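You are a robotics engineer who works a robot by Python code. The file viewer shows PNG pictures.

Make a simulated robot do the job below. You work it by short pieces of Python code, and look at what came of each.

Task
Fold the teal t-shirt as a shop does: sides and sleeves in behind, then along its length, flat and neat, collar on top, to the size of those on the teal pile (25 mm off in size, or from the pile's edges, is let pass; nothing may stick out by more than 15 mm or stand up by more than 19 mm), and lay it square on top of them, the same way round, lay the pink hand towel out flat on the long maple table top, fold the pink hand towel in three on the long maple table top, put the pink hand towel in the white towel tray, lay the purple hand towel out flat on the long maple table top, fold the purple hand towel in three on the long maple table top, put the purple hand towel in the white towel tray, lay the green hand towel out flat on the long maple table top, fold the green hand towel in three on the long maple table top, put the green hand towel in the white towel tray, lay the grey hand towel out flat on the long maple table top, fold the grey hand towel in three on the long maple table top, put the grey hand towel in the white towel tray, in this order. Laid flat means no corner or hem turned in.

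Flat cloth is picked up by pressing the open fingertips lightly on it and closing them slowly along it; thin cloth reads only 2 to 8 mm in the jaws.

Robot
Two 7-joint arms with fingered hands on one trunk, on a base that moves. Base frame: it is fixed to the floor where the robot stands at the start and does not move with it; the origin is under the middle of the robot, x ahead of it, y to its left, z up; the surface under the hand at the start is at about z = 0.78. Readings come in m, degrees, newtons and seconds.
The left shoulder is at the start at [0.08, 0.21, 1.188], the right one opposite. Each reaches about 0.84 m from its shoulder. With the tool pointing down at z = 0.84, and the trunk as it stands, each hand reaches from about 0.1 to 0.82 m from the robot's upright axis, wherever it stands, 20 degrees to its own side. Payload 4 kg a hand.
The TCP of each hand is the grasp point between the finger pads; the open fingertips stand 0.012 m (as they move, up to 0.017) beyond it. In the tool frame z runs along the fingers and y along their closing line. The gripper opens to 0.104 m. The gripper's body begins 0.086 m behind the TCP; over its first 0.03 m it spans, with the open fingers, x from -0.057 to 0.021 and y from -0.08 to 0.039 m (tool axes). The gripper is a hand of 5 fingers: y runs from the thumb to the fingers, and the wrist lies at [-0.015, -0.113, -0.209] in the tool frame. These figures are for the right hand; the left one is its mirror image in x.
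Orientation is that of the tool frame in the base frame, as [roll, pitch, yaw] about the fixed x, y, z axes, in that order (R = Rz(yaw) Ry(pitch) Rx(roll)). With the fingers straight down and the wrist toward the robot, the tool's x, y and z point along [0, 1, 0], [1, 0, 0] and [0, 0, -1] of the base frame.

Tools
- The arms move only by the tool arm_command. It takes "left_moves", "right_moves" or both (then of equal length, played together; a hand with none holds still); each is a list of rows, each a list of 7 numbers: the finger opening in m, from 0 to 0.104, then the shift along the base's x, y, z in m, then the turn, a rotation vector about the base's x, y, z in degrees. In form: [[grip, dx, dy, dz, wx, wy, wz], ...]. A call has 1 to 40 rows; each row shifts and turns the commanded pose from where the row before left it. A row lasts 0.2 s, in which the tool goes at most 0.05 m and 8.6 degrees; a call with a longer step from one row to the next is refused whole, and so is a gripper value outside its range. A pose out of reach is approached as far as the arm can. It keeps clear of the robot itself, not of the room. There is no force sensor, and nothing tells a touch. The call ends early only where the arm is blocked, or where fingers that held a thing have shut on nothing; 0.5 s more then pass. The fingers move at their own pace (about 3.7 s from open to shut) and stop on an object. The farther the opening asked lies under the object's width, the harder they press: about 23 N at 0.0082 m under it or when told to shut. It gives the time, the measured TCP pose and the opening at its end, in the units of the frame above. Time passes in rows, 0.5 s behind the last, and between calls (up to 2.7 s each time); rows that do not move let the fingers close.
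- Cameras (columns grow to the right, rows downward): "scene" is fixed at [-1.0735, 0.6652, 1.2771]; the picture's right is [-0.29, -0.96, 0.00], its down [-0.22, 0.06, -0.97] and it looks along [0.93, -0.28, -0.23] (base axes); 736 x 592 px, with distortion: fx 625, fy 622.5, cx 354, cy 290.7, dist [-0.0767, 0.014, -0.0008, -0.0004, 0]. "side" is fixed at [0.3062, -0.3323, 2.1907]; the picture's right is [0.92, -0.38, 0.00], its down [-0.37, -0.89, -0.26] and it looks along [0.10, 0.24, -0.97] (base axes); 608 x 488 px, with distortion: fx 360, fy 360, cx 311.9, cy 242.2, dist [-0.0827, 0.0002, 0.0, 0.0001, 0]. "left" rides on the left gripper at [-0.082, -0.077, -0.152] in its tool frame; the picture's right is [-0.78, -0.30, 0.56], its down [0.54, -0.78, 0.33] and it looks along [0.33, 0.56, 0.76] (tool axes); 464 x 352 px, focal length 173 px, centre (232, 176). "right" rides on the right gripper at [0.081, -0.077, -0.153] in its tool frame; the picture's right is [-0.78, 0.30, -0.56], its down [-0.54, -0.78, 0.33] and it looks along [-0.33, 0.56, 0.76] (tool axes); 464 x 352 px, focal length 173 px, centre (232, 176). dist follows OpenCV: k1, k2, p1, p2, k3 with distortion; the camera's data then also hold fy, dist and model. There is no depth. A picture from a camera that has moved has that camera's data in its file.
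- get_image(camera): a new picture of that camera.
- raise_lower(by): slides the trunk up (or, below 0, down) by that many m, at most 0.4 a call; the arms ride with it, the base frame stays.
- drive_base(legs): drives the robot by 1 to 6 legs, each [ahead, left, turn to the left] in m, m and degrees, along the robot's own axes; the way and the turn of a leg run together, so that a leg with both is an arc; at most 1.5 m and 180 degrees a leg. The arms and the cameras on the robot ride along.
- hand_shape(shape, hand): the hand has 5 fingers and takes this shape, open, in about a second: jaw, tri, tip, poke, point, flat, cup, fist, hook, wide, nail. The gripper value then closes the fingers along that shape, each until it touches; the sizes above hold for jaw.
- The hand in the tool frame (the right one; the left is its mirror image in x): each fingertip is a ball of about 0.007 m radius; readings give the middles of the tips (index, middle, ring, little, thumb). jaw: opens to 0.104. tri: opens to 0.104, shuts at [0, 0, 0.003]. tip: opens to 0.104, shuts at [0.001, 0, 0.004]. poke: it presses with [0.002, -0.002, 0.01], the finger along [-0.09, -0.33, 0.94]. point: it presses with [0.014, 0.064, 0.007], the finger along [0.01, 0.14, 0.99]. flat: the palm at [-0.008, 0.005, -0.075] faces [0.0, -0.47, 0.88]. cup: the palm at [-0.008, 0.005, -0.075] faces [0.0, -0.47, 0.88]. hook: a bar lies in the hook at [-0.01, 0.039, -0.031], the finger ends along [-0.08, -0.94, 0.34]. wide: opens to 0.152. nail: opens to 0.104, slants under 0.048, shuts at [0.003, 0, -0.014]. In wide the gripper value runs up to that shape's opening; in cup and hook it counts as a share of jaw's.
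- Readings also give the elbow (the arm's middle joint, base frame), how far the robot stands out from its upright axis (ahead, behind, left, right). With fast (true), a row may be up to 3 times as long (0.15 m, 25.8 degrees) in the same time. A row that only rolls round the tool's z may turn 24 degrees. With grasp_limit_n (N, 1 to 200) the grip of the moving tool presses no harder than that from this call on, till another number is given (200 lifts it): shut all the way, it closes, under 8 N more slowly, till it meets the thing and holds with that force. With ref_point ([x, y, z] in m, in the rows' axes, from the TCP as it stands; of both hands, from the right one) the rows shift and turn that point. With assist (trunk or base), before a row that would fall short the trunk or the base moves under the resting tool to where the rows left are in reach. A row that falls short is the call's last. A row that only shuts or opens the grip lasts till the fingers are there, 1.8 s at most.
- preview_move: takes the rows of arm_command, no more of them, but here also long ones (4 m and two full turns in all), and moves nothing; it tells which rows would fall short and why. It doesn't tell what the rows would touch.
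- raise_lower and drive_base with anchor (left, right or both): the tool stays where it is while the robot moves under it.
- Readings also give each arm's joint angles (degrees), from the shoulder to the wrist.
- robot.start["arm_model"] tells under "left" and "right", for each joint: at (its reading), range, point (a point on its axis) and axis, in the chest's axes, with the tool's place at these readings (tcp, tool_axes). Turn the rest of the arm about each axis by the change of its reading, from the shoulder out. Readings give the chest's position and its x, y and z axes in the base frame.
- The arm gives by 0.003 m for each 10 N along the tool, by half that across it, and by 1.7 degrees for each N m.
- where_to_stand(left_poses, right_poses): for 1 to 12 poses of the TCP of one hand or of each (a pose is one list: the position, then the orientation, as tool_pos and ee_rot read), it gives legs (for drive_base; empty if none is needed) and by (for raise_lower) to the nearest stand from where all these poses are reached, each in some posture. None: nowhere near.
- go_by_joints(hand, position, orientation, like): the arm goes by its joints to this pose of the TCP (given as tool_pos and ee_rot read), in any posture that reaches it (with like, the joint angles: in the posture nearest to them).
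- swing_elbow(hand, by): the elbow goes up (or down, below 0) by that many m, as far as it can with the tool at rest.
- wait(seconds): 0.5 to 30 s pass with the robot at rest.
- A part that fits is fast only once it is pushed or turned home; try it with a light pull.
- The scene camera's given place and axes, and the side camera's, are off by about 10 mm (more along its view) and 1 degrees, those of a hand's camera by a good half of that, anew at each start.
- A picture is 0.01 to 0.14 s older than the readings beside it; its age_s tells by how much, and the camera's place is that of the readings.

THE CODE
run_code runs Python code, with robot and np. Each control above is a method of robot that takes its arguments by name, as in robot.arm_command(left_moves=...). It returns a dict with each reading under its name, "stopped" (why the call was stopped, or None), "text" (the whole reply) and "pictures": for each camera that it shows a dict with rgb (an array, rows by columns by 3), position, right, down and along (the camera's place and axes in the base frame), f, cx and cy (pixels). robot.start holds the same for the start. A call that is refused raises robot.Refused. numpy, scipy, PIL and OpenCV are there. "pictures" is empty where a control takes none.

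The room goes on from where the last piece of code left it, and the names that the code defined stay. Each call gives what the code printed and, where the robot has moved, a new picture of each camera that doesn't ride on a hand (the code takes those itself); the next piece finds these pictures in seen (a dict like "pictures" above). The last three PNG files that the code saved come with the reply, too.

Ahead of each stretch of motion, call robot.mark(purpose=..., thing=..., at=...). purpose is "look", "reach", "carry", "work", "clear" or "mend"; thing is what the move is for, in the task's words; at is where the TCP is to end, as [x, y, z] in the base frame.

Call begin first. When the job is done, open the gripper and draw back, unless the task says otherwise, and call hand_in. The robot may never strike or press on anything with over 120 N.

Request:
begin()

```text
The code runs in /workdir/runs/start0.
clock: 0.0
left_tool_pos: [0.3274, 0.3698, 1.093]
left_ee_rot: [-179.8, 0.1, 90.1]
left_gripper_width: 0.1036
left_shape: jaw
left_fingertips: [[-0.0058, 0.058, 0.003], [0.0118, 0.0588, 0.0034], [0.0279, 0.06, 0.0], [0.0434, 0.0566, -0.0195], [-0.0006, -0.0583, 0.0021]]
left_joint angles: [-91.6, -66.6, 144.2, 124.0, 81.0, -112.6, 16.4]
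left_elbow: [0.076, 0.479, 1.054]
right_tool_pos: [0.518, 0.0658, 1.0974]
right_ee_rot: [-180.0, 0.2, 90.0]
right_gripper_width: 0.1036
right_shape: jaw
right_fingertips: [[0.0061, 0.0588, 0.0032], [-0.0108, 0.0588, 0.0048], [-0.0282, 0.0588, 0.0004], [-0.0439, 0.0571, -0.0191], [-0.0001, -0.0593, 0.0018]]
right_joint angles: [-63.6, 73.9, 38.4, 81.0, -59.4, -97.5, 3.1]
right_elbow: [0.195, 0.05, 1.09]
trunk travel left (down, up): [-0.563, 0.277]
robot x, y, heading: [0.0026, 0.0007, -0.1]
stands out: [0.59, 0.27, 0.55, 0.29]
chest position: [0.0022, 0.0023, 1.1878]
chest axes: [[1.0, 0.0, -0.0019], [0.0, 1.0, -0.0019], [0.0019, 0.0019, 1.0]]
at 0 s; pictures: scene, side
```

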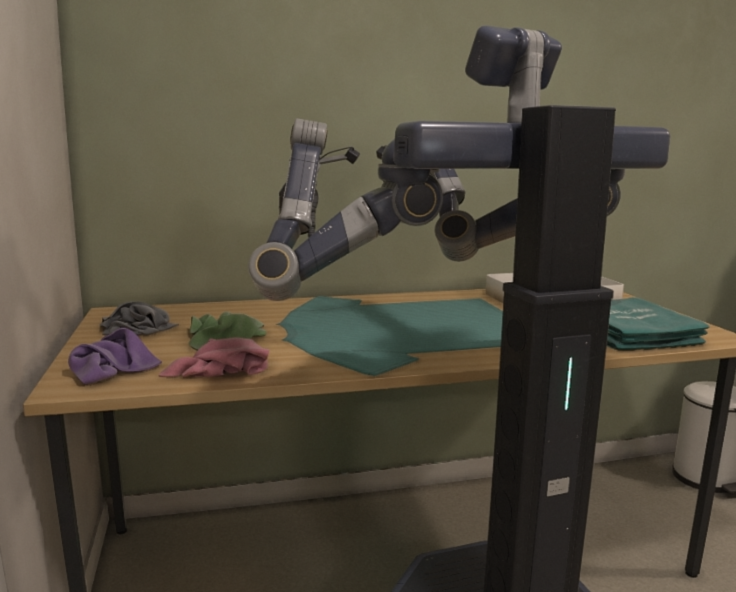

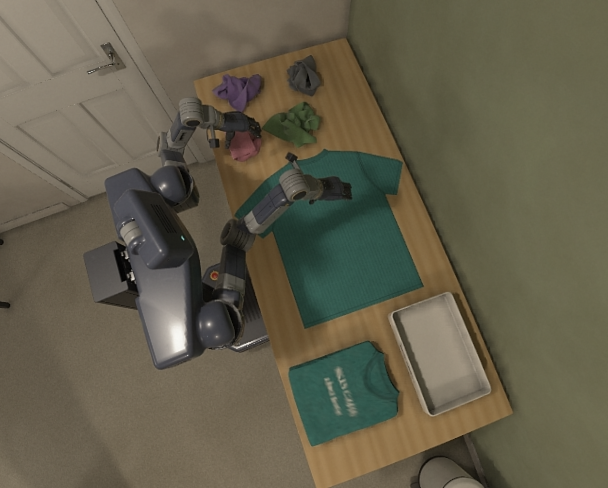

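```python
import numpy as np, cv2, os
from PIL import Image
print(robot.start.keys())
for k,v in robot.start.items():
    if k not in('pictures','text'): print(k, v)
print([m for m in dir(robot) if not m.startswith('_')])
P={}
for c in ['scene','side','left','right']:
    r=robot.get_image(camera=c)
    p=r['pictures'][c]; P[c]=p
    print(c,{k:v for k,v in p.items() if k!='rgb'})
def save(p,name,s=2,crop=None):
    im=p['rgb'] if isinstance(p,dict) else p
    if crop: im=im[crop[1]:crop[3],crop[0]:crop[2]]
    im=cv2.resize(np.asarray(im),None,fx=s,fy=s,interpolation=cv2.INTER_CUBIC)
    Image.fromarray(im).save(name)
save(P['side'],'side.png',3,(170,20,540,488))
save(P['left'],'left.png',2)
save(P['right'],'right.png',2)
```

```text
dict_keys(['stopped', 'text', 'clock', 'left_tool_pos', 'left_ee_rot', 'left_gripper_width', 'left_shape', 'left_fingertips', 'left_joint angles', 'left_elbow', 'right_tool_pos', 'right_ee_rot', 'right_gripper_width', 'right_shape', 'right_fingertips', 'right_joint angles', 'right_elbow', 'trunk travel left (down, up)', 'robot x, y, heading', 'stands out', 'chest position', 'chest axes', 'pictures', 'arm_model'])
stopped None
clock 0.0
left_tool_pos [0.3274, 0.3698, 1.093]
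left_ee_rot [-179.8, 0.1, 90.1]
left_gripper_width 0.1036
left_shape jaw
left_fingertips [[-0.0058, 0.058, 0.003], [0.0118, 0.0588, 0.0034], [0.0279, 0.06, 0.0], [0.0434, 0.0566, -0.0195], [-0.0006, -0.0583, 0.0021]]
left_joint angles [-91.6, -66.6, 144.2, 124.0, 81.0, -112.6, 16.4]
left_elbow [0.076, 0.479, 1.054]
right_tool_pos [0.518, 0.0658, 1.0974]
right_ee_rot [-180.0, 0.2, 90.0]
right_gripper_width 0.1036
right_shape jaw
right_fingertips [[0.0061, 0.0588, 0.0032], [-0.0108, 0.0588, 0.0048], [-0.0282, 0.0588, 0.0004], [-0.0439, 0.0571, -0.0191], [-0.0001, -0.0593, 0.0018]]
right_joint angles [-63.6, 73.9, 38.4, 81.0, -59.4, -97.5, 3.1]
right_elbow [0.195, 0.05, 1.09]
trunk travel left (down, up) [-0.563, 0.277]
robot x, y, heading [0.0026, 0.0007, -0.1]
stands out [0.59, 0.27, 0.55, 0.29]
chest position [0.0022, 0.0023, 1.1878]
chest axes [[1.0, 0.0, -0.0019], [0.0, 1.0, -0.0019], [0.0019, 0.0019, 1.0]]
arm_model {'left': {'at': [-91.61, -66.57, 144.21, 124.05, 81.03, -112.59, 16.36], 'range': [[-107.0, 107.0], [-66.0, 124.0], [-147.0, 147.0], [2.0, 147.0], [-164.0, 164.0], [-115.0, 115.0], [-172.0, 172.0]], 'point': [[0.0777, 0.2075, 0.0706], [0.0778, 0.2077, 0.0006], [0.0802, 0.2903, -0.035], [0.0739, 0.477, -0.133], [0.1125, 0.4332, -0.0542], [0.2096, 0.3799, 0.1171], [0.2518, 0.3801, 0.0612]], 'axis': [[-0.0019, -0.0019, 1.0], [-0.9996, 0.0281, -0.0018], [-0.0265, -0.9179, 0.3958], [0.8053, -0.2543, -0.5356], [-0.4759, 0.2616, -0.8397], [-0.2237, -0.9594, -0.1721], [-0.6026, -0.0027, 0.7981]], 'slides': [False, False, False, False, False, False, False], 'tcp': [0.3233, 0.3655, -0.0921], 'tool_axes': [[-0.0011, 1.0, 0.0025], [1.0, 0.0011, 0.0009], [0.0009, 0.0025, -1.0]]}, 'right': {'at': [-63.59, 73.88, 38.36, 81.03, -59.35, -97.45, 3.07], 'range': [[-107.0, 107.0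], [-66.0, 124.0], [-147.0, 147.0], [2.0, 147.0], [-164.0, 164.0], [-115.0, 115.0], [-172.0, 172.0]], 'point': [[0.0777, -0.2125, 0.0698], [0.0778, -0.2123, -0.0002], [0.1163, -0.1348, -0.0249], [0.1931, 0.0476, -0.0978], [0.2549, 0.0354, -0.0226], [0.3997, 0.0462, 0.1206], [0.442, 0.0463, 0.0649]], 'axis': [[0.0019, 0.0019, -1.0], [0.8956, -0.4448, 0.0008], [0.4278, 0.8609, -0.2753], [0.6268, -0.502, -0.5959], [0.71, 0.0528, 0.7022], [0.0433, -0.9986, 0.0314], [0.6048, 0.0012, -0.7963]], 'slides': [False, False, False, False, False, False, False], 'tcp': [0.514, 0.0615, -0.0882], 'tool_axes': [[-0.0006, 1.0, 0.001], [1.0, 0.0006, 0.0038], [0.0038, 0.001, -1.0]]}}
['Refused', 'start']
scene {'position': array([-1.0735,  0.6652,  1.2771]), 'right': array([-0.2872, -0.9579,  0.    ]), 'down': array([-0.2156,  0.0646, -0.9744]), 'along': array([ 0.9333, -0.2798, -0.225 ]), 'f': 625.0, 'cx': 354.0, 'cy': 290.7, 'fy': 622.5, 'dist': array([-0.0767,  0.014 , -0.0008, -0.0004,  0.    ]), 'model': 'radial', 'age_s': 0.024}
side {'position': array([ 0.3062, -0.3323,  2.1907]), 'right': array([ 0.9241, -0.3823,  0.    ]), 'down': array([-0.3689, -0.8919, -0.2616]), 'along': array([ 0.1   ,  0.2417, -0.9652]), 'f': 360.0, 'cx': 311.9, 'cy': 242.2, 'fy': 360.0, 'dist': array([-0.0827,  0.0002,  0.    ,  0.0001,  0.    ]), 'model': 'radial', 'age_s': 0.024}
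left {'position': array([0.2516, 0.289 , 1.2451]), 'right': array([-0.2948, -0.7778, -0.555 ]), 'down': array([-0.7799,  0.5315, -0.3304]), 'along': array([ 0.552 ,  0.3354, -0.7635]), 'f': 173.2, 'cx': 232.0, 'cy': 176.0, 'age_s': 0.033}
right {'position': array([0.4411, 0.1478, 1.2481]), 'right': array([ 0.2991, -0.7737,  0.5585]), 'down': array([-0.7752, -0.5383, -0.3306]), 'along': array([ 0.5565, -0.3341, -0.7607]), 'f': 173.2, 'cx': 232.0, 'cy': 176.0, 'age_s': 0.038}
at 0 s; pictures: side.png, left.png, right.png
```

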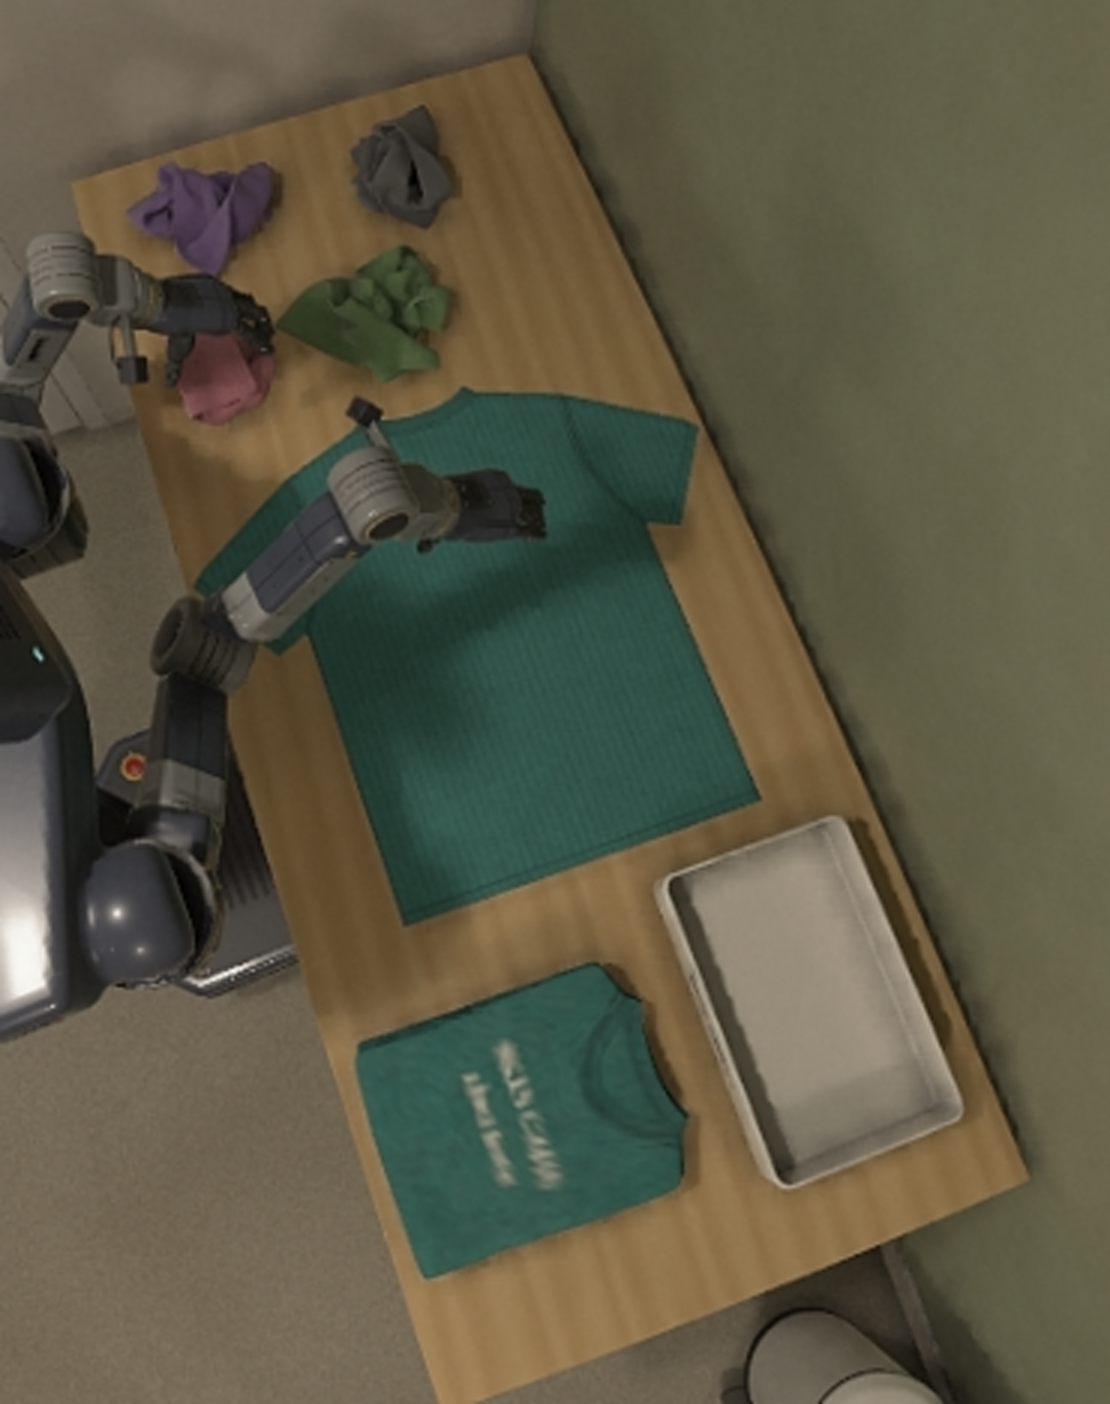

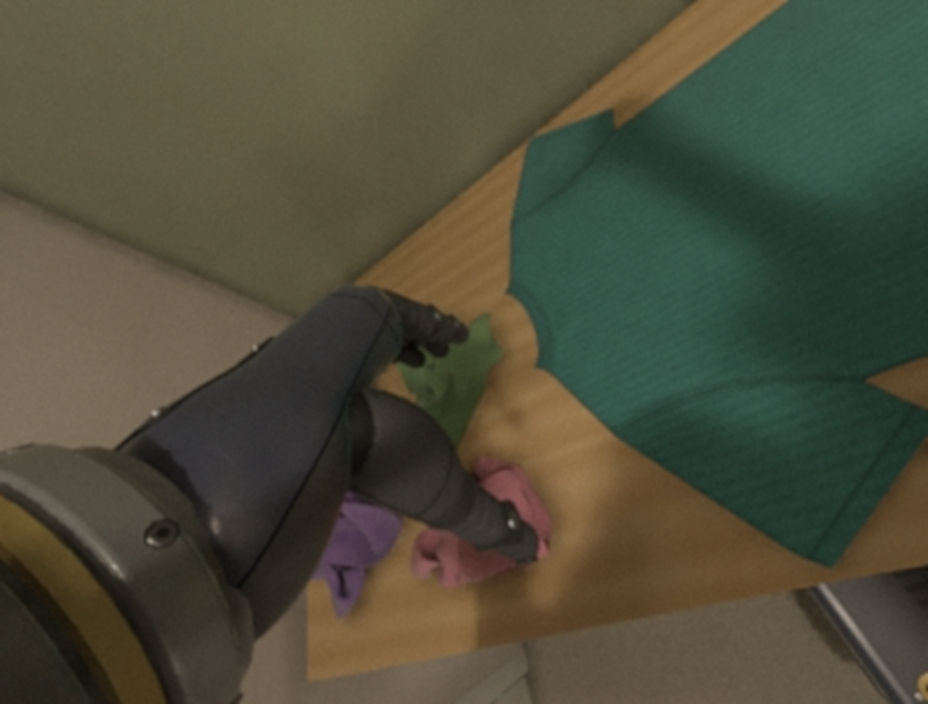

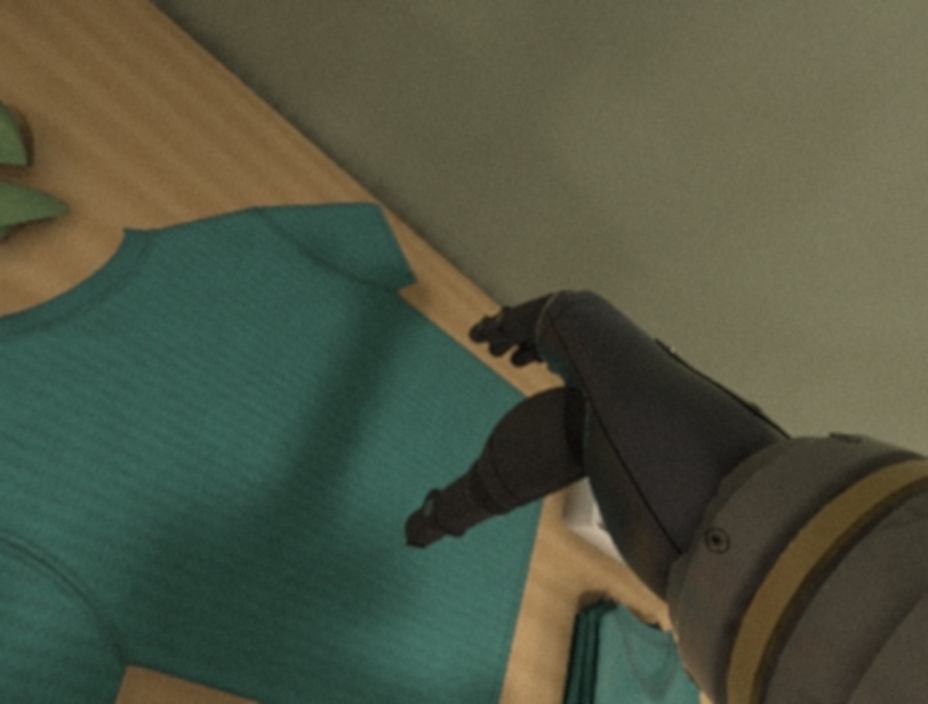

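```python
from scipy.spatial.transform import Rotation as Rot
def camR(p): 
    M=np.array([p['right'],p['down'],p['along']],float)
    U,S,Vt=np.linalg.svd(M); return U@Vt
def Kd(p):
    K=np.array([[p['f'],0,p['cx']],[0,p.get('fy',p['f']),p['cy']],[0,0,1.]])
    return K,np.array(p.get('dist',np.zeros(5)),float)
def proj(p,X):
    X=np.atleast_2d(np.asarray(X,float))
    Xc=(X-p['position'])@camR(p).T
    K,d=Kd(p)
    z=Xc[:,2]; bad=z<1e-3
    z=np.where(bad,1e-3,z)
    x=Xc[:,0]/z;y=Xc[:,1]/z
    r2=x*x+y*y
    if np.any(d!=0): bad|=r2>2.0
    k=1+d[0]*r2+d[1]*r2*r2+d[4]*r2**3
    xd=x*k+2*d[2]*x*y+d[3]*(r2+2*x*x); yd=y*k+d[2]*(r2+2*y*y)+2*d[3]*x*y
    uv=np.stack([K[0,0]*xd+K[0,2],K[1,1]*yd+K[1,2]],1)
    uv[bad]=-1e4
    return uv
def ray(p,uv):
    K,d=Kd(p)
    uv=np.atleast_2d(np.asarray(uv,float))
    n=cv2.undistortPointsIter(uv.reshape(-1,1,2),K,d,None,None,(3,50,1e-9)).reshape(-1,2)
    v=np.c_[n,np.ones(len(n))]@camR(p)
    return v/np.linalg.norm(v,axis=1,keepdims=True)
def bp(p,uv,z=0.78):
    v=ray(p,uv); t=(z-p['position'][2])/v[:,2]
    return p['position']+v*t[:,None]
def tri(obs):
    A=np.zeros((3,3));b=np.zeros(3)
    for p,uv in obs:
        v=ray(p,uv)[0]; M=np.eye(3)-np.outer(v,v); A+=M;b+=M@p['position']
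    X=np.linalg.solve(A,b)
    return X,[np.round(proj(p,X)[0]-uv,1) for p,uv in obs]
def ortho(p,xr=(0.15,1.05),yr=(-1.05,1.0),z=0.78,res=0.0015,grid=0.1,name=None,gain=1.0,marks=None):
    # picture: up = +x, left = +y
    xs=np.arange(xr[1],xr[0],-res); ys=np.arange(yr[1],yr[0],-res)
    Y,X=np.meshgrid(ys,xs)
    uv=proj(p,np.c_[X.ravel(),Y.ravel(),np.full(X.size,z)]).astype(np.float32)
    im=cv2.remap(np.asarray(p['rgb']),uv[:,0].reshape(X.shape),uv[:,1].reshape(X.shape),cv2.INTER_CUBIC)
    im=np.clip(im.astype(float)*gain,0,255).astype(np.uint8)
    if grid:
        ov=im.copy()
        for x in np.arange(np.ceil(xr[0]/grid)*grid,xr[1],grid):
            r=int(round((xr[1]-x)/res)); cv2.line(ov,(0,r),(im.shape[1],r),(255,255,255),1)
        for y in np.arange(np.ceil(yr[0]/grid)*grid,yr[1],grid):
            c=int(round((yr[1]-y)/res)); cv2.line(ov,(c,0),(c,im.shape[0]),(255,255,255),1)
        im=cv2.addWeighted(im,0.8,ov,0.2,0)
        for x in np.arange(np.ceil(xr[0]/grid)*grid,xr[1],grid):
            r=int(round((xr[1]-x)/res)); cv2.putText(im,'%.2f'%x,(2,r-2),0,0.4,(255,255,0),1)
        for y in np.arange(np.ceil(yr[0]/grid)*grid,yr[1],grid):
            c=int(round((yr[1]-y)/res)); cv2.putText(im,'%.2f'%y,(c+2,12),0,0.4,(255,255,0),1)
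    if marks is not None:
        for m in marks:
            cv2.drawMarker(im,(int(round((yr[1]-m[1])/res)),int(round((xr[1]-m[0])/res))),(255,0,0),cv2.MARKER_CROSS,10,1)
    if name: Image.fromarray(im).save(name)
    return im
def avgpic(c,n=4):
    ps=[robot.get_image(camera=c)['pictures'][c] for i in range(n)]
    p=dict(ps[-1]); p['rgb']=np.mean([q['rgb'].astype(float) for q in ps],0).round().astype(np.uint8)
    return p
P0={c:avgpic(c,6) for c in ['scene','side','left','right']}
ortho(P0['side'],name='o1.png',gain=1.3);ortho(P0['left'],name='o2.png',gain=1.3);ortho(P0['right'],name='o3.png',gain=1.3)
print(robot.get_image(camera='side')['text'])
```

```text
taken
at 0 s; pictures: o1.png, o2.png, o3.png
```

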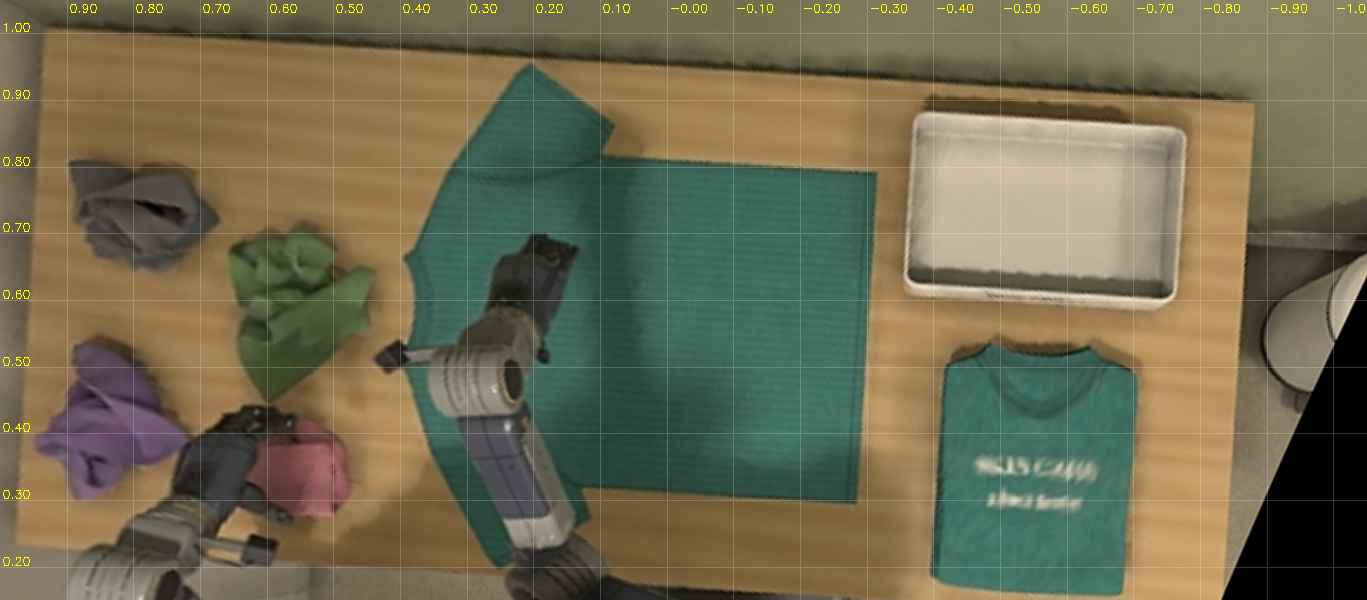

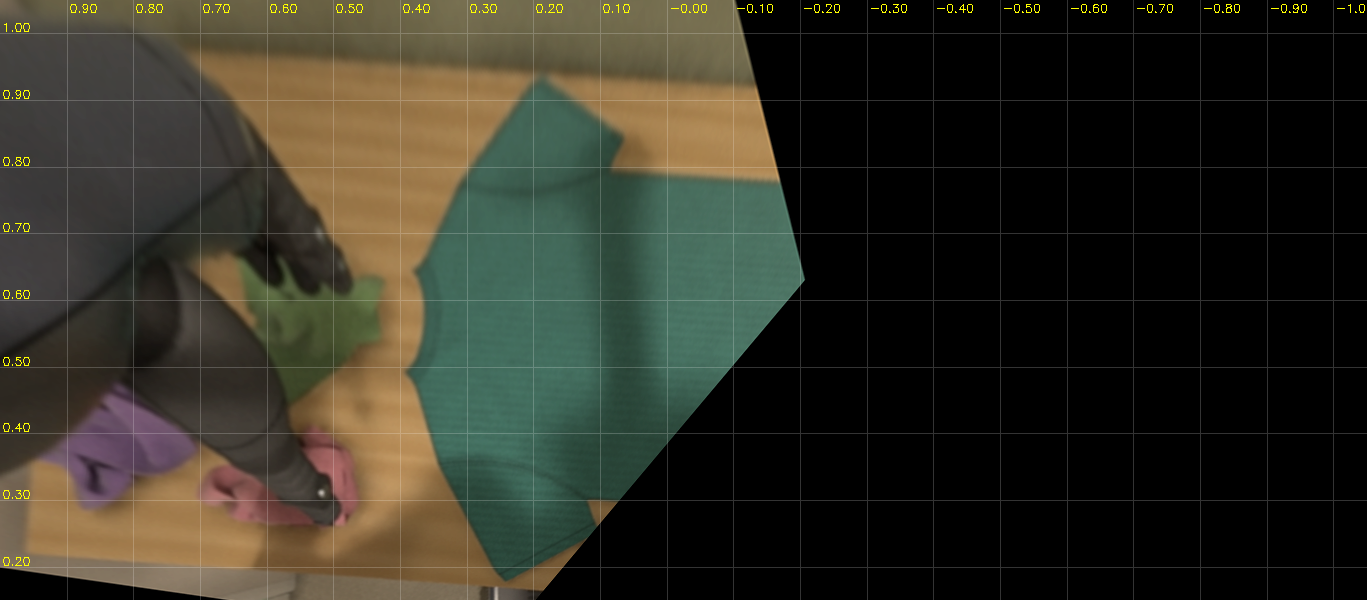

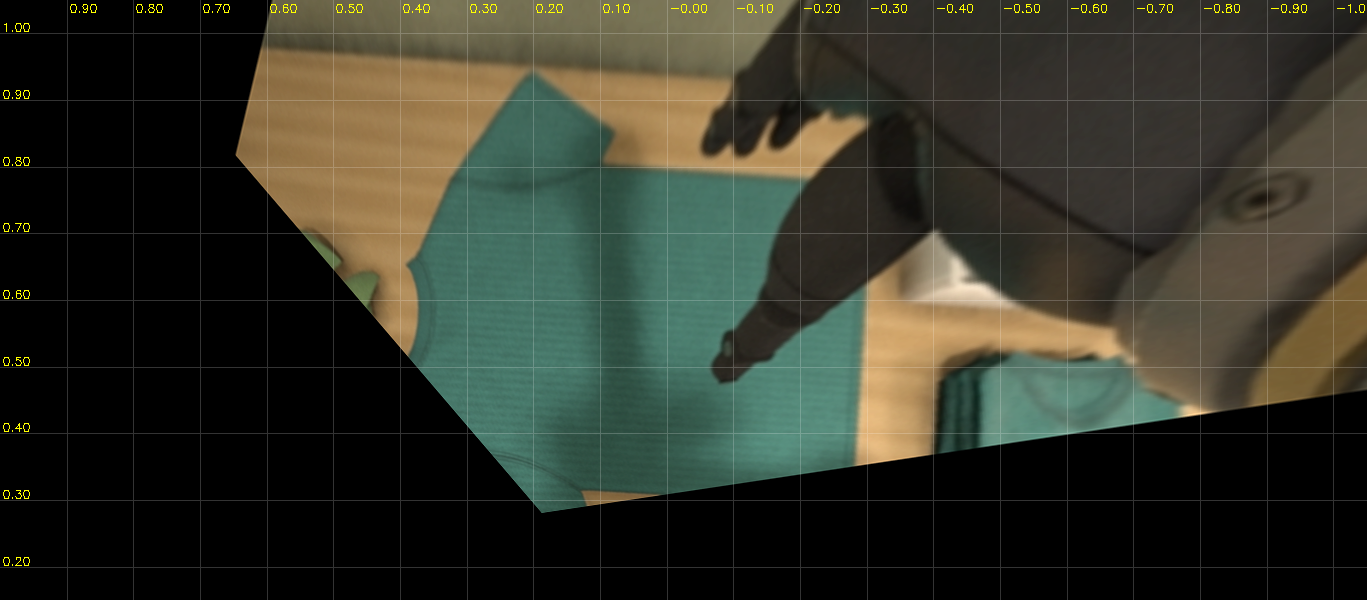

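```python
def zoom(p,crop,s,name=None,step=20,gain=1.3,marks=None):
    im=np.asarray(p['rgb'])[crop[1]:crop[3],crop[0]:crop[2]]
    im=cv2.resize(im,None,fx=s,fy=s,interpolation=cv2.INTER_CUBIC)
    im=np.clip(im.astype(float)*gain,0,255).astype(np.uint8)
    if step:
        for u in range(int(np.ceil(crop[0]/step)*step),crop[2],step):
            c=int((u-crop[0]+0.5)*s); cv2.line(im,(c,0),(c,8),(255,255,0),1); cv2.putText(im,str(u),(c+2,18),0,0.35,(255,255,0),1)
        for v in range(int(np.ceil(crop[1]/step)*step),crop[3],step):
            c=int((v-crop[1]+0.5)*s); cv2.line(im,(0,c),(8,c),(255,255,0),1); cv2.putText(im,str(v),(9,c+4),0,0.35,(255,255,0),1)
    if marks is not None:
        for m in marks:
            cv2.drawMarker(im,(int((m[0]-crop[0]+0.5)*s),int((m[1]-crop[1]+0.5)*s)),(255,0,0),cv2.MARKER_CROSS,12,1)
    if name: Image.fromarray(im).save(name)
    return im
zoom(P0['scene'],(10,270,440,440),3.5,'a.png',gain=1.5)
zoom(P0['scene'],(470,250,736,400),5,'b.png',gain=1.5)
zoom(P0['side'],(260,270,530,488),5,'c.png')
```

```text
at 0 s; pictures: a.png, b.png, c.png
```

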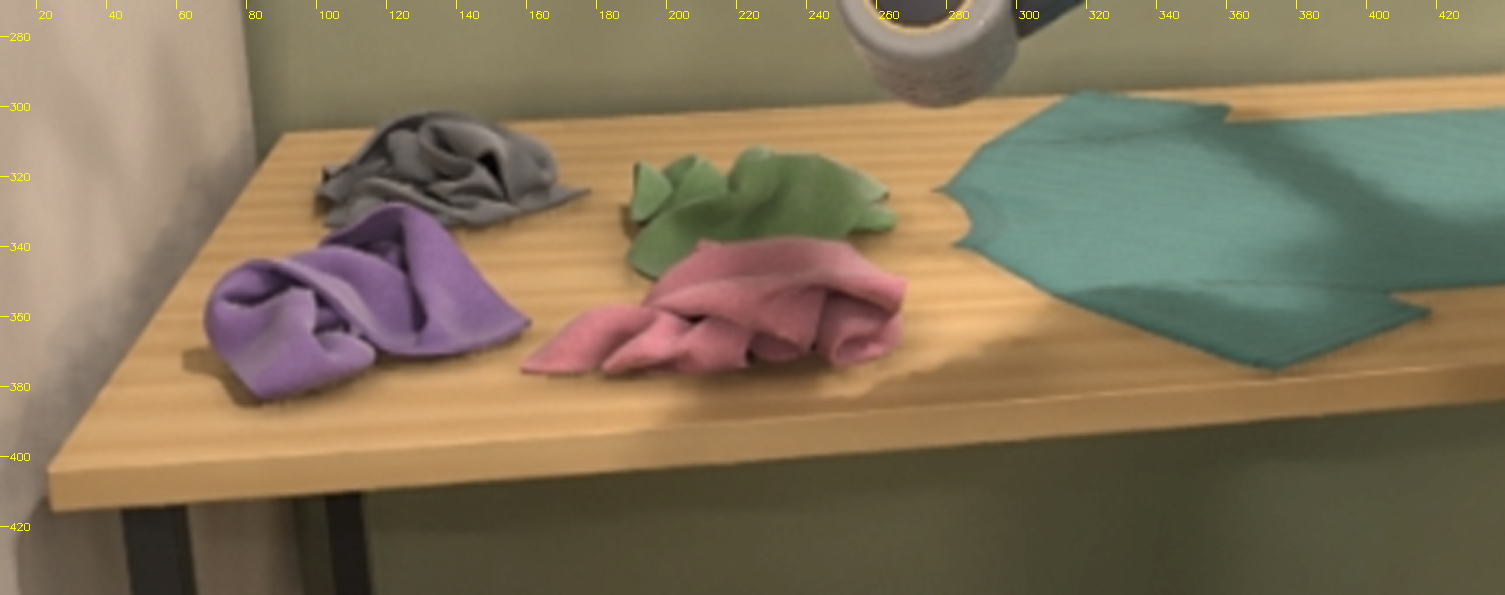

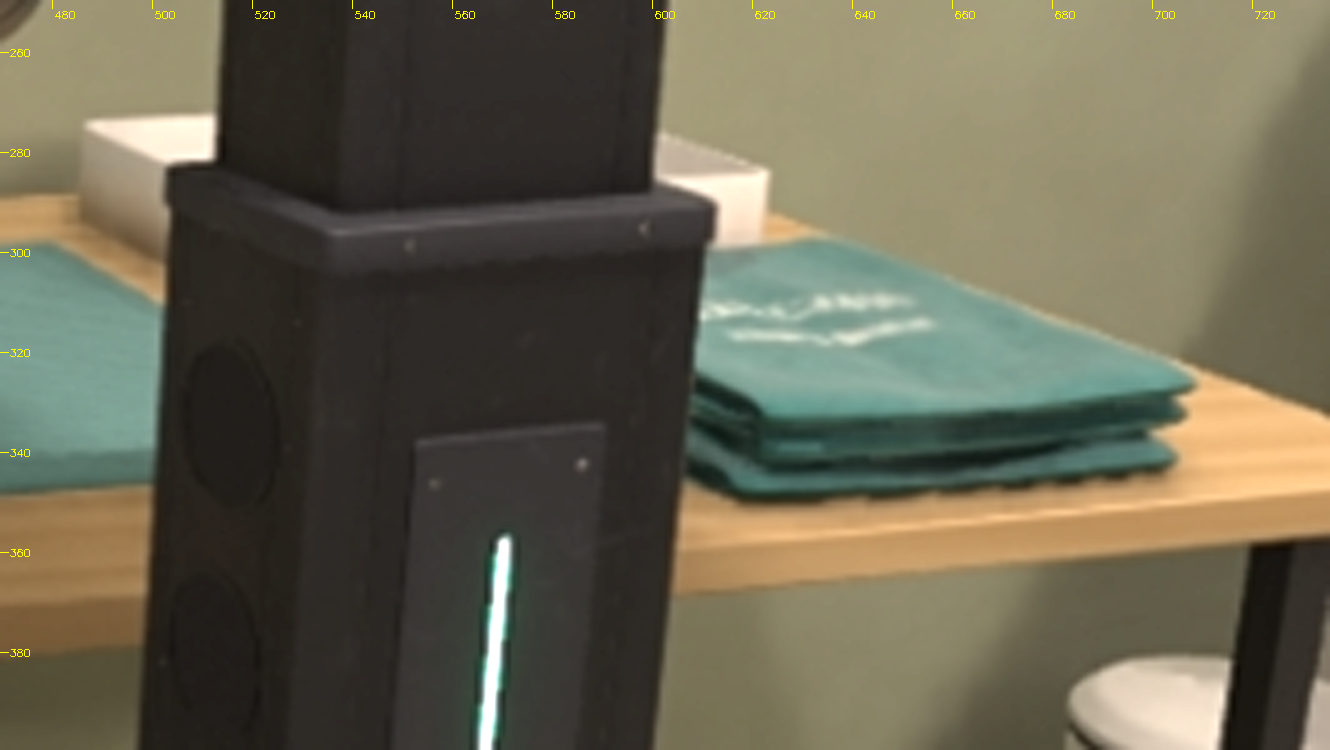

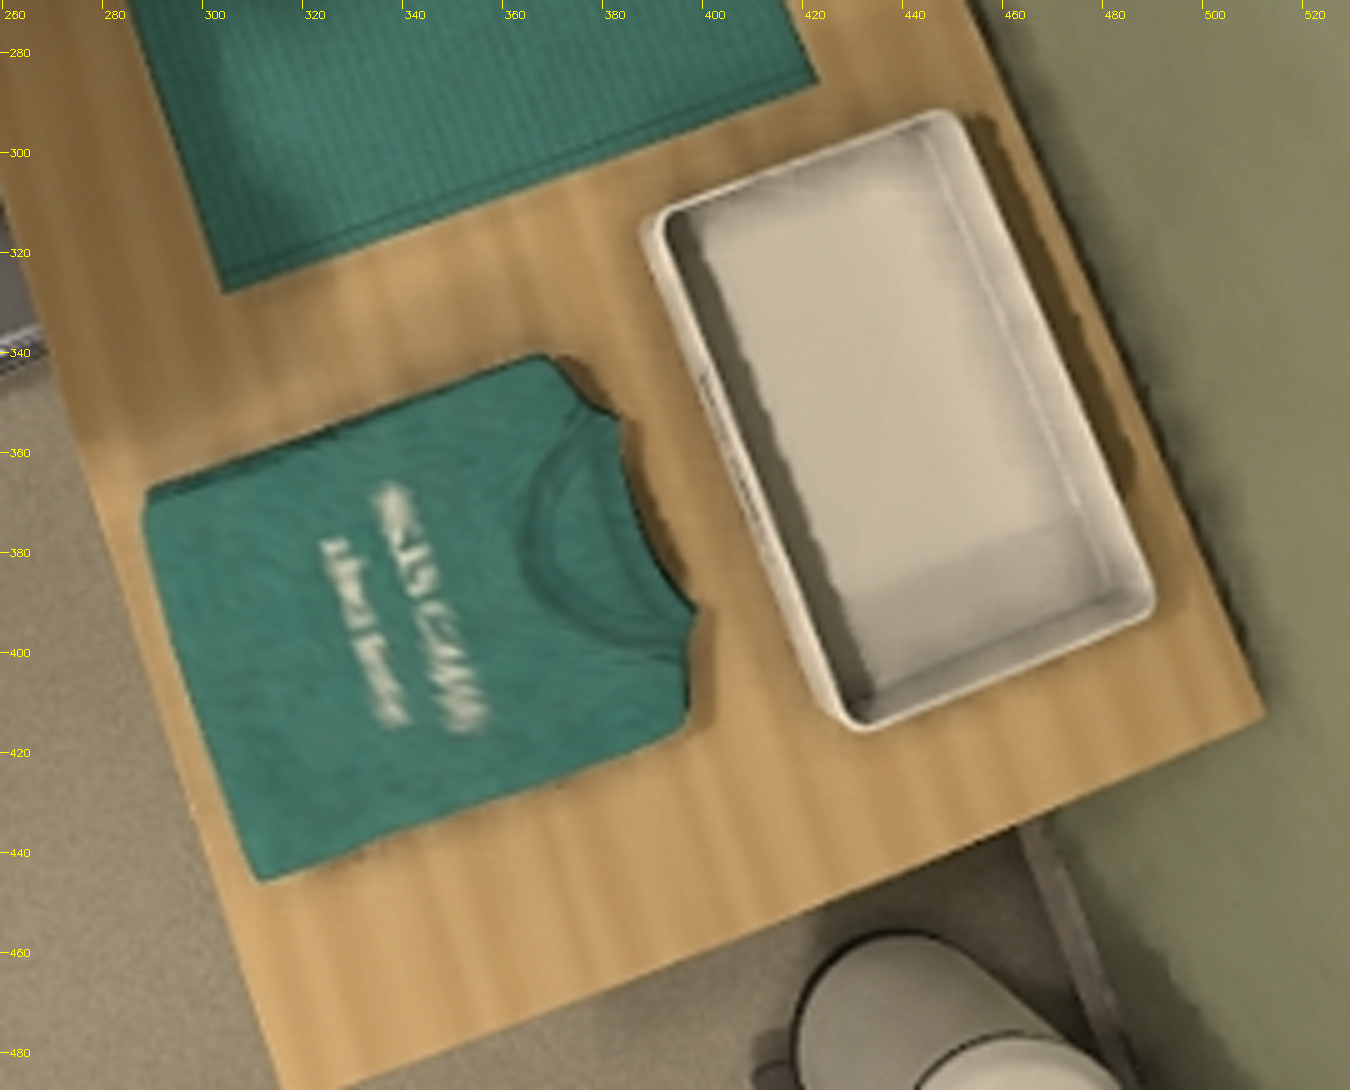

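```python
zoom(P0['side'],(180,25,440,260),5,'a.png')
zoom(P0['left'],(140,30,464,352),4,'b.png')
zoom(P0['right'],(0,80,360,352),4,'c.png')
```

```text
at 0 s; pictures: a.png, b.png, c.png
```

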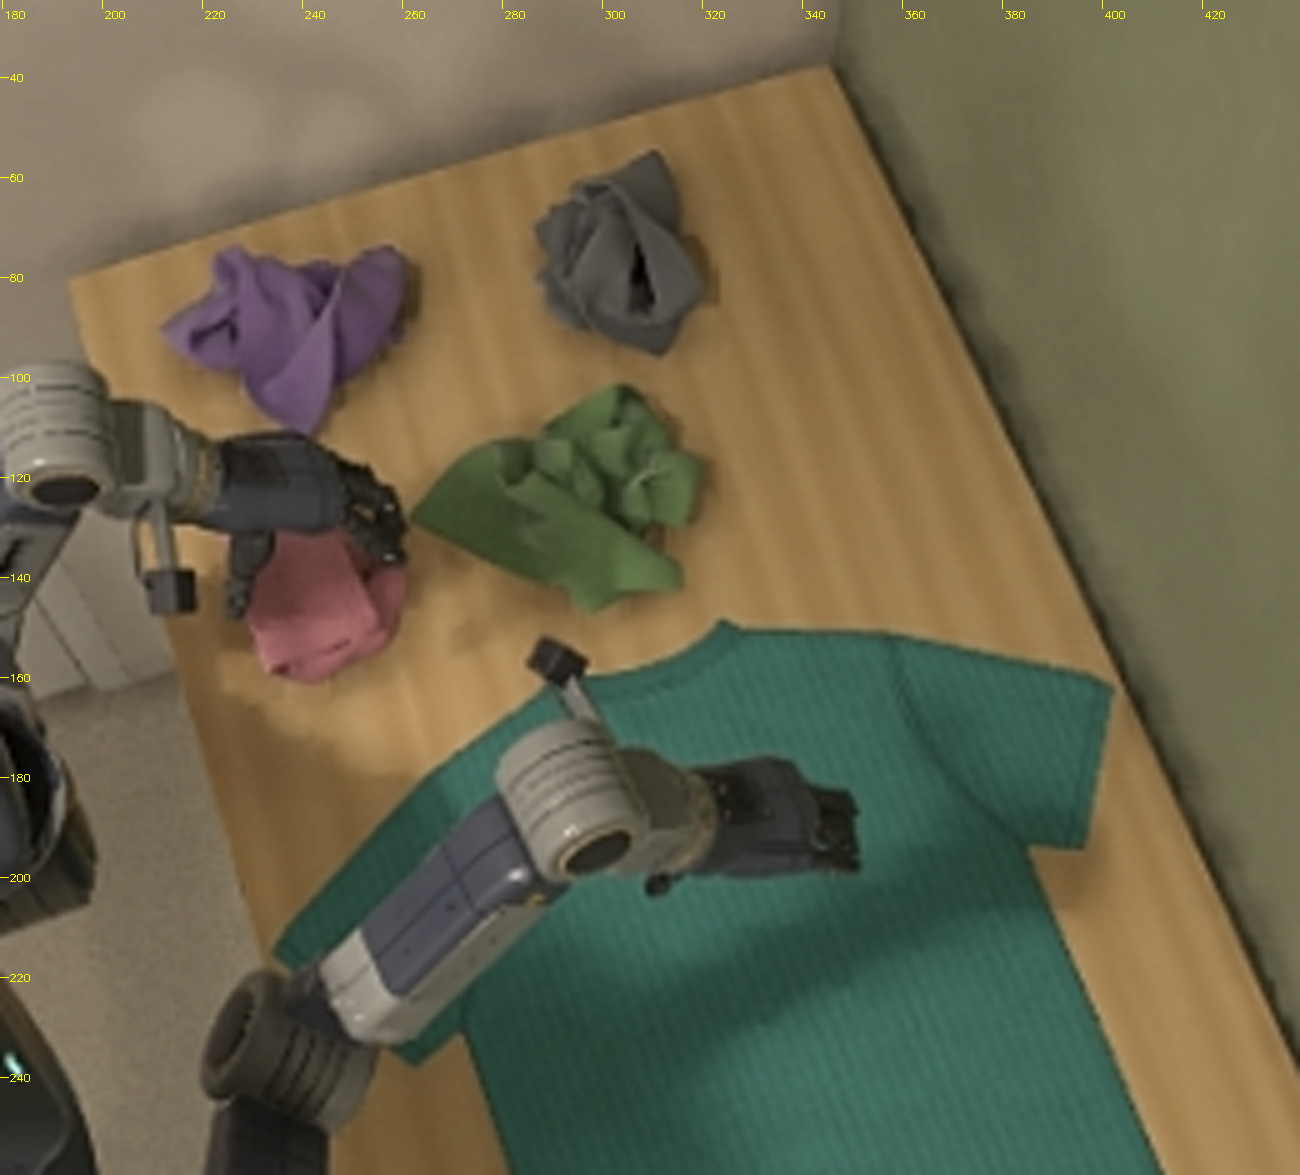

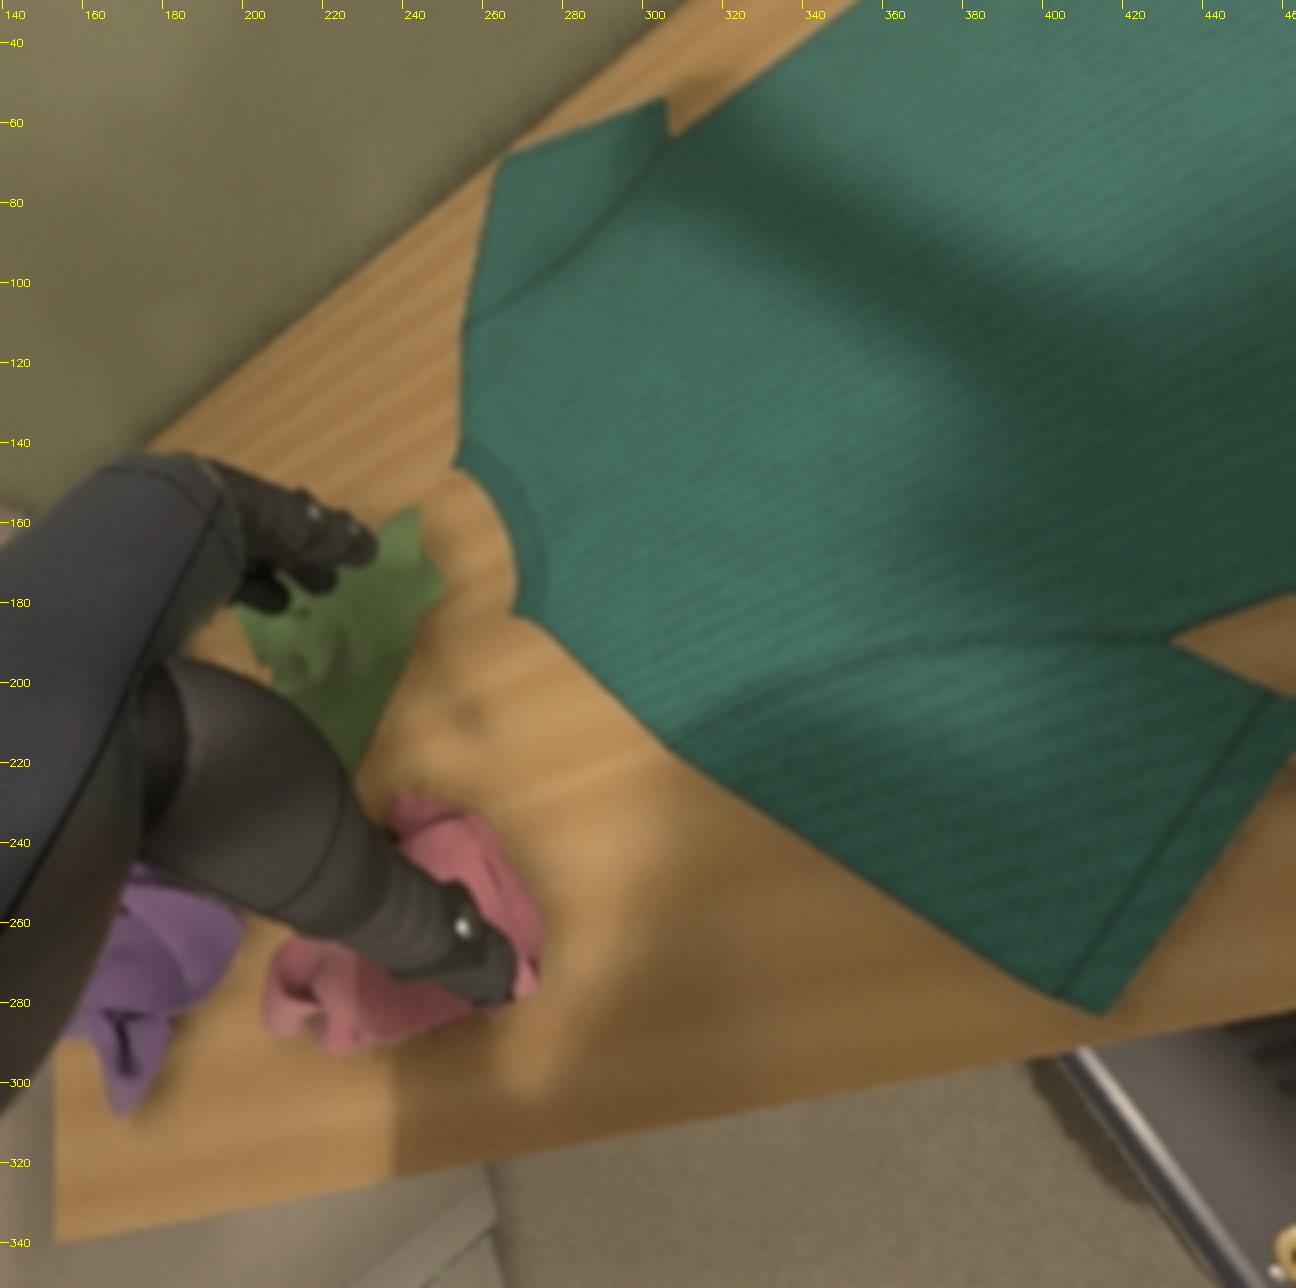

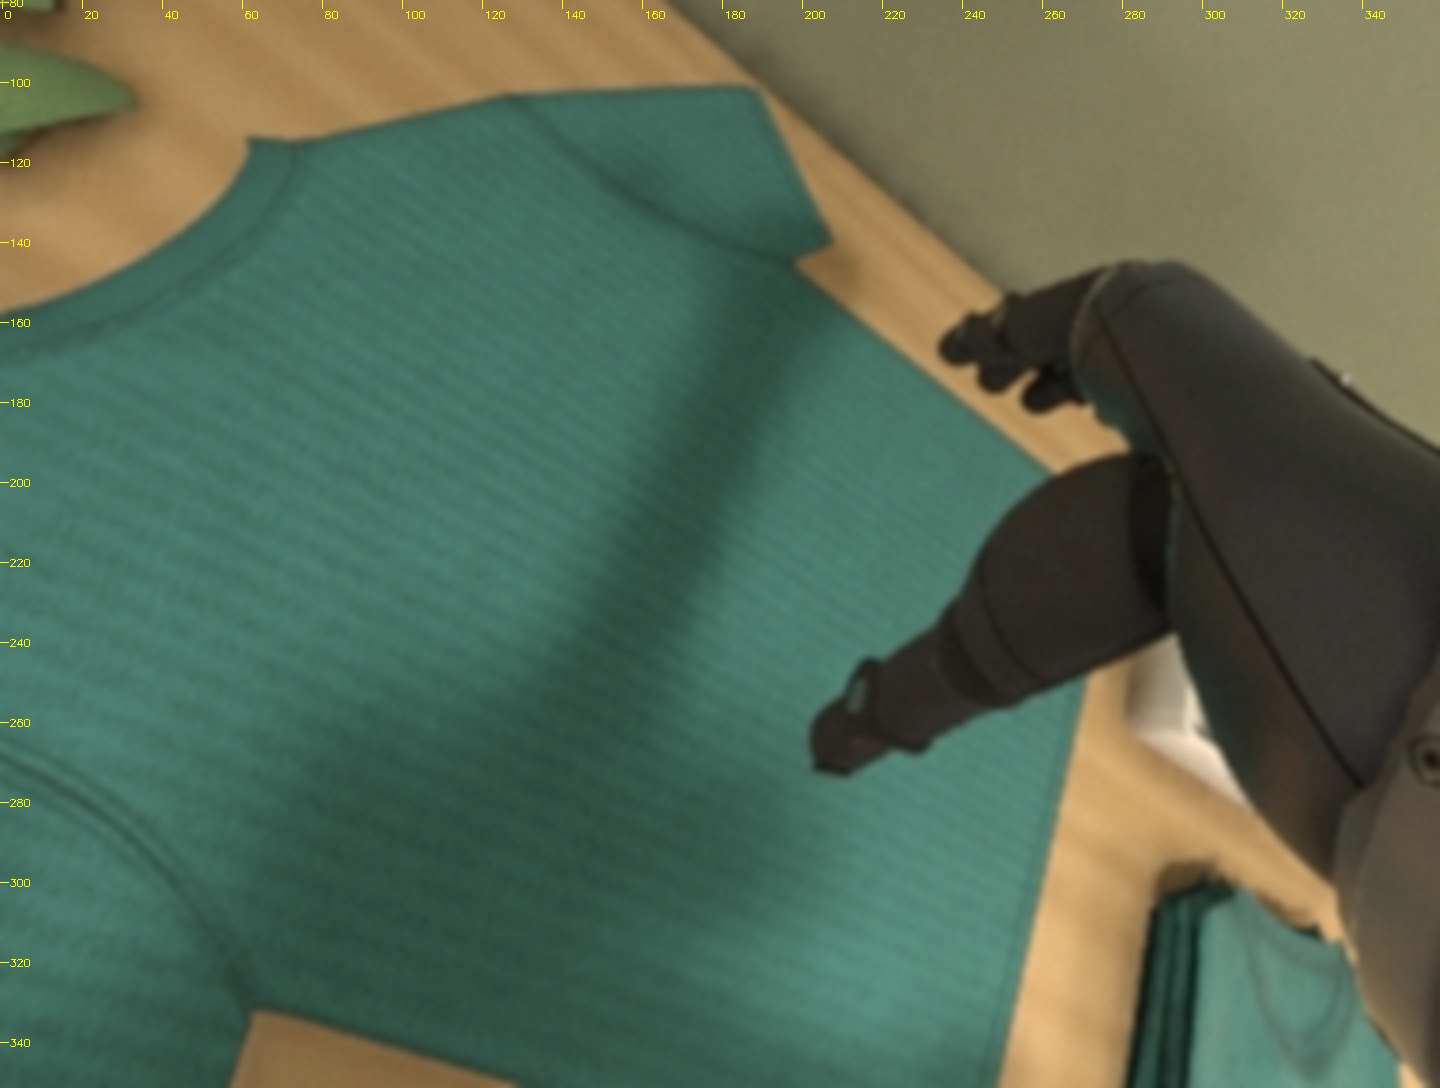

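```python
from scipy.optimize import least_squares
def unz(crop,s,d): return {k:np.array([crop[0]+v[0]/s-0.5,crop[1]+v[1]/s-0.5]) for k,v in d.items()}
O={}
O['side']=unz((180,25),5,dict(tFL=(832,64),tNL=(69,281),cF=(722,619),shF=(890,632),sF1=(1114,686),sF2=(1087,849),aF=(1029,848),sN1=(272,953),sN2=(414,1067),aN=(464,1034)))
O['side'].update(unz((260,270),5,dict(hF=(820,82),hN=(223,294),tFR=(1266,715))))
O['left']=unz((140,30),4,dict(tNL=(55,1243),cF=(450,467),cN=(511,613),shF=(462,325),sF1=(502,157),sF2=(667,95),aF=(671,138),sN1=(1105,1018),aN=(1170,640),shN=(670,750)))
O['right']=unz((0,80),4,dict(cF=(247,136),shF=(512,94),sF1=(757,87),sF2=(835,241),aF=(795,263),aN=(254,1010)))
O['scene']=unz((10,270),3.5,dict(tFL=(285,133),tNL=(48,472),cF=(932,190),cN=(952,245),sF1=(1080,91),sF2=(1231,105),aF=(1226,122),sN1=(1277,370),sN2=(1432,313),aN=(1390,293)))
O['scene'].update(unz((470,250),5,dict(hF=(50,242))))
def corr(p,c):
    q=dict(p); R=camR(p)
    q['position']=p['position']+c[:3]@R
    R2=Rot.from_rotvec(c[3:]).as_matrix()@R
    q['right'],q['down'],q['along']=R2
    return q
cams=['side','scene','left','right']
names=sorted({k for c in O for k in O[c]})
x0=[]
for n in names:
    c=[c for c in cams if n in O[c]][0]; x0+=list(bp(P0[c],O[c][n])[0,:2])
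x0=np.r_[np.zeros(24),0.78,x0]
def res(x):
    r=[]; zt=x[24]; pts=dict(zip(names,x[25:].reshape(-1,2)))
    for i,c in enumerate(cams):
        cc=x[6*i:6*i+6]; q=corr(P0[c],cc); k=1 if i<2 else 0.55
        r+=list(cc[:3]/(k*np.array([.007,.007,.012])))+list(cc[3:]/(k*np.radians(0.7)))
        for n,uv in O[c].items():
            r+=list((proj(q,[*pts[n],zt+(0 if n[0]=='t' else 0.003)])[0]-uv)/0.6)
    r.append((zt-0.78)/0.005)
    return np.array(r)
s=least_squares(res,x0,loss='soft_l1'); x=s.x
print(s.cost, x[24]); 
cov=np.linalg.inv(s.jac.T@s.jac); print('sd z',np.sqrt(cov[24,24]))
CC={c:x[6*i:6*i+6] for i,c in enumerate(cams)}
for c in cams: print(c,np.round(CC[c][:3]*1000,1),np.round(np.degrees(CC[c][3:]),2))
PT=dict(zip(names,x[25:].reshape(-1,2)))
for n in names: print(n,np.round(PT[n],4),[ (c,np.round(proj(corr(P0[c],CC[c]),[*PT[n],x[24]+(0 if n[0]=='t' else 0.003)])[0]-O[c][n],1).tolist()) for c in cams if n in O[c]])
print(np.linalg.norm(PT['tFL']-PT['tFR']),np.linalg.norm(PT['tFL']-PT['tNL']),np.linalg.norm(PT['hF']-PT['hN']),np.linalg.norm(PT['aF']-PT['aN']))
```

```text
9.694666626732301 0.7731837003170053
sd z 0.005702338321252215
side [-2.4  2.8 -3.3] [ 0.28  0.32 -0.15]
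scene [-1.3 -3.9 15.1] [0.21 0.26 0.23]
left [-4.4  0.3  6.1] [0.19 0.21 0.24]
right [ 2.4  2.8 -3.4] [ 0.31 -0.03  0.11]
aF [0.8064 0.093 ] [('side', [-0.3, -0.2]), ('scene', [-0.0, -0.6]), ('left', [0.2, -0.4]), ('right', [-0.2, -0.1])]
aN [0.3068 0.1251] [('side', [-0.2, -0.7]), ('scene', [-0.4, -0.1]), ('left', [0.2, -0.2]), ('right', [0.1, 0.2])]
cF [0.6511 0.3911] [('side', [-0.1, 0.1]), ('scene', [0.0, -0.0]), ('left', [0.0, -0.1]), ('right', [-0.0, -0.1])]
cN [0.4984 0.4011] [('scene', [0.1, 0.1]), ('left', [-0.1, -0.0])]
hF [ 0.7788 -0.3204] [('side', [-0.1, 0.1]), ('scene', [-0.1, -0.5])]
hN [ 0.28   -0.2885] [('side', [0.0, 0.0])]
sF1 [0.944  0.1998] [('side', [0.3, 0.1]), ('scene', [-0.4, 0.7]), ('left', [0.1, 0.1]), ('right', [0.0, 0.2])]
sF2 [0.8532 0.0721] [('side', [0.1, -0.1]), ('scene', [0.5, 0.5]), ('left', [-0.3, 0.2]), ('right', [0.1, 0.0])]
sN1 [0.1827 0.2479] [('side', [0.1, 0.5]), ('scene', [0.2, 0.2]), ('left', [-0.3, 0.1])]
sN2 [0.2584 0.1117] [('side', [-0.0, -0.0]), ('scene', [0.0, -0.1])]
shF [0.783  0.3209] [('side', [0.2, 0.4]), ('left', [-0.1, 0.5]), ('right', [0.1, -0.1])]
shN [0.3595 0.3496] [('left', [0.0, 0.0])]
tFL [1.0001 0.9281] [('side', [-0.1, -0.2]), ('scene', [0.1, 0.1])]
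tFR [ 0.8843 -0.8893] [('side', [0.0, 0.0])]
tNL [0.2213 0.9756] [('side', [-0.0, 0.0]), ('scene', [-0.1, -0.3]), ('left', [0.1, 0.1])]
1.8210613966890141 0.7802321359161737 0.49987884000922855 0.5006269222373032
at 0 s; pictures: none, as the robot has not moved
```

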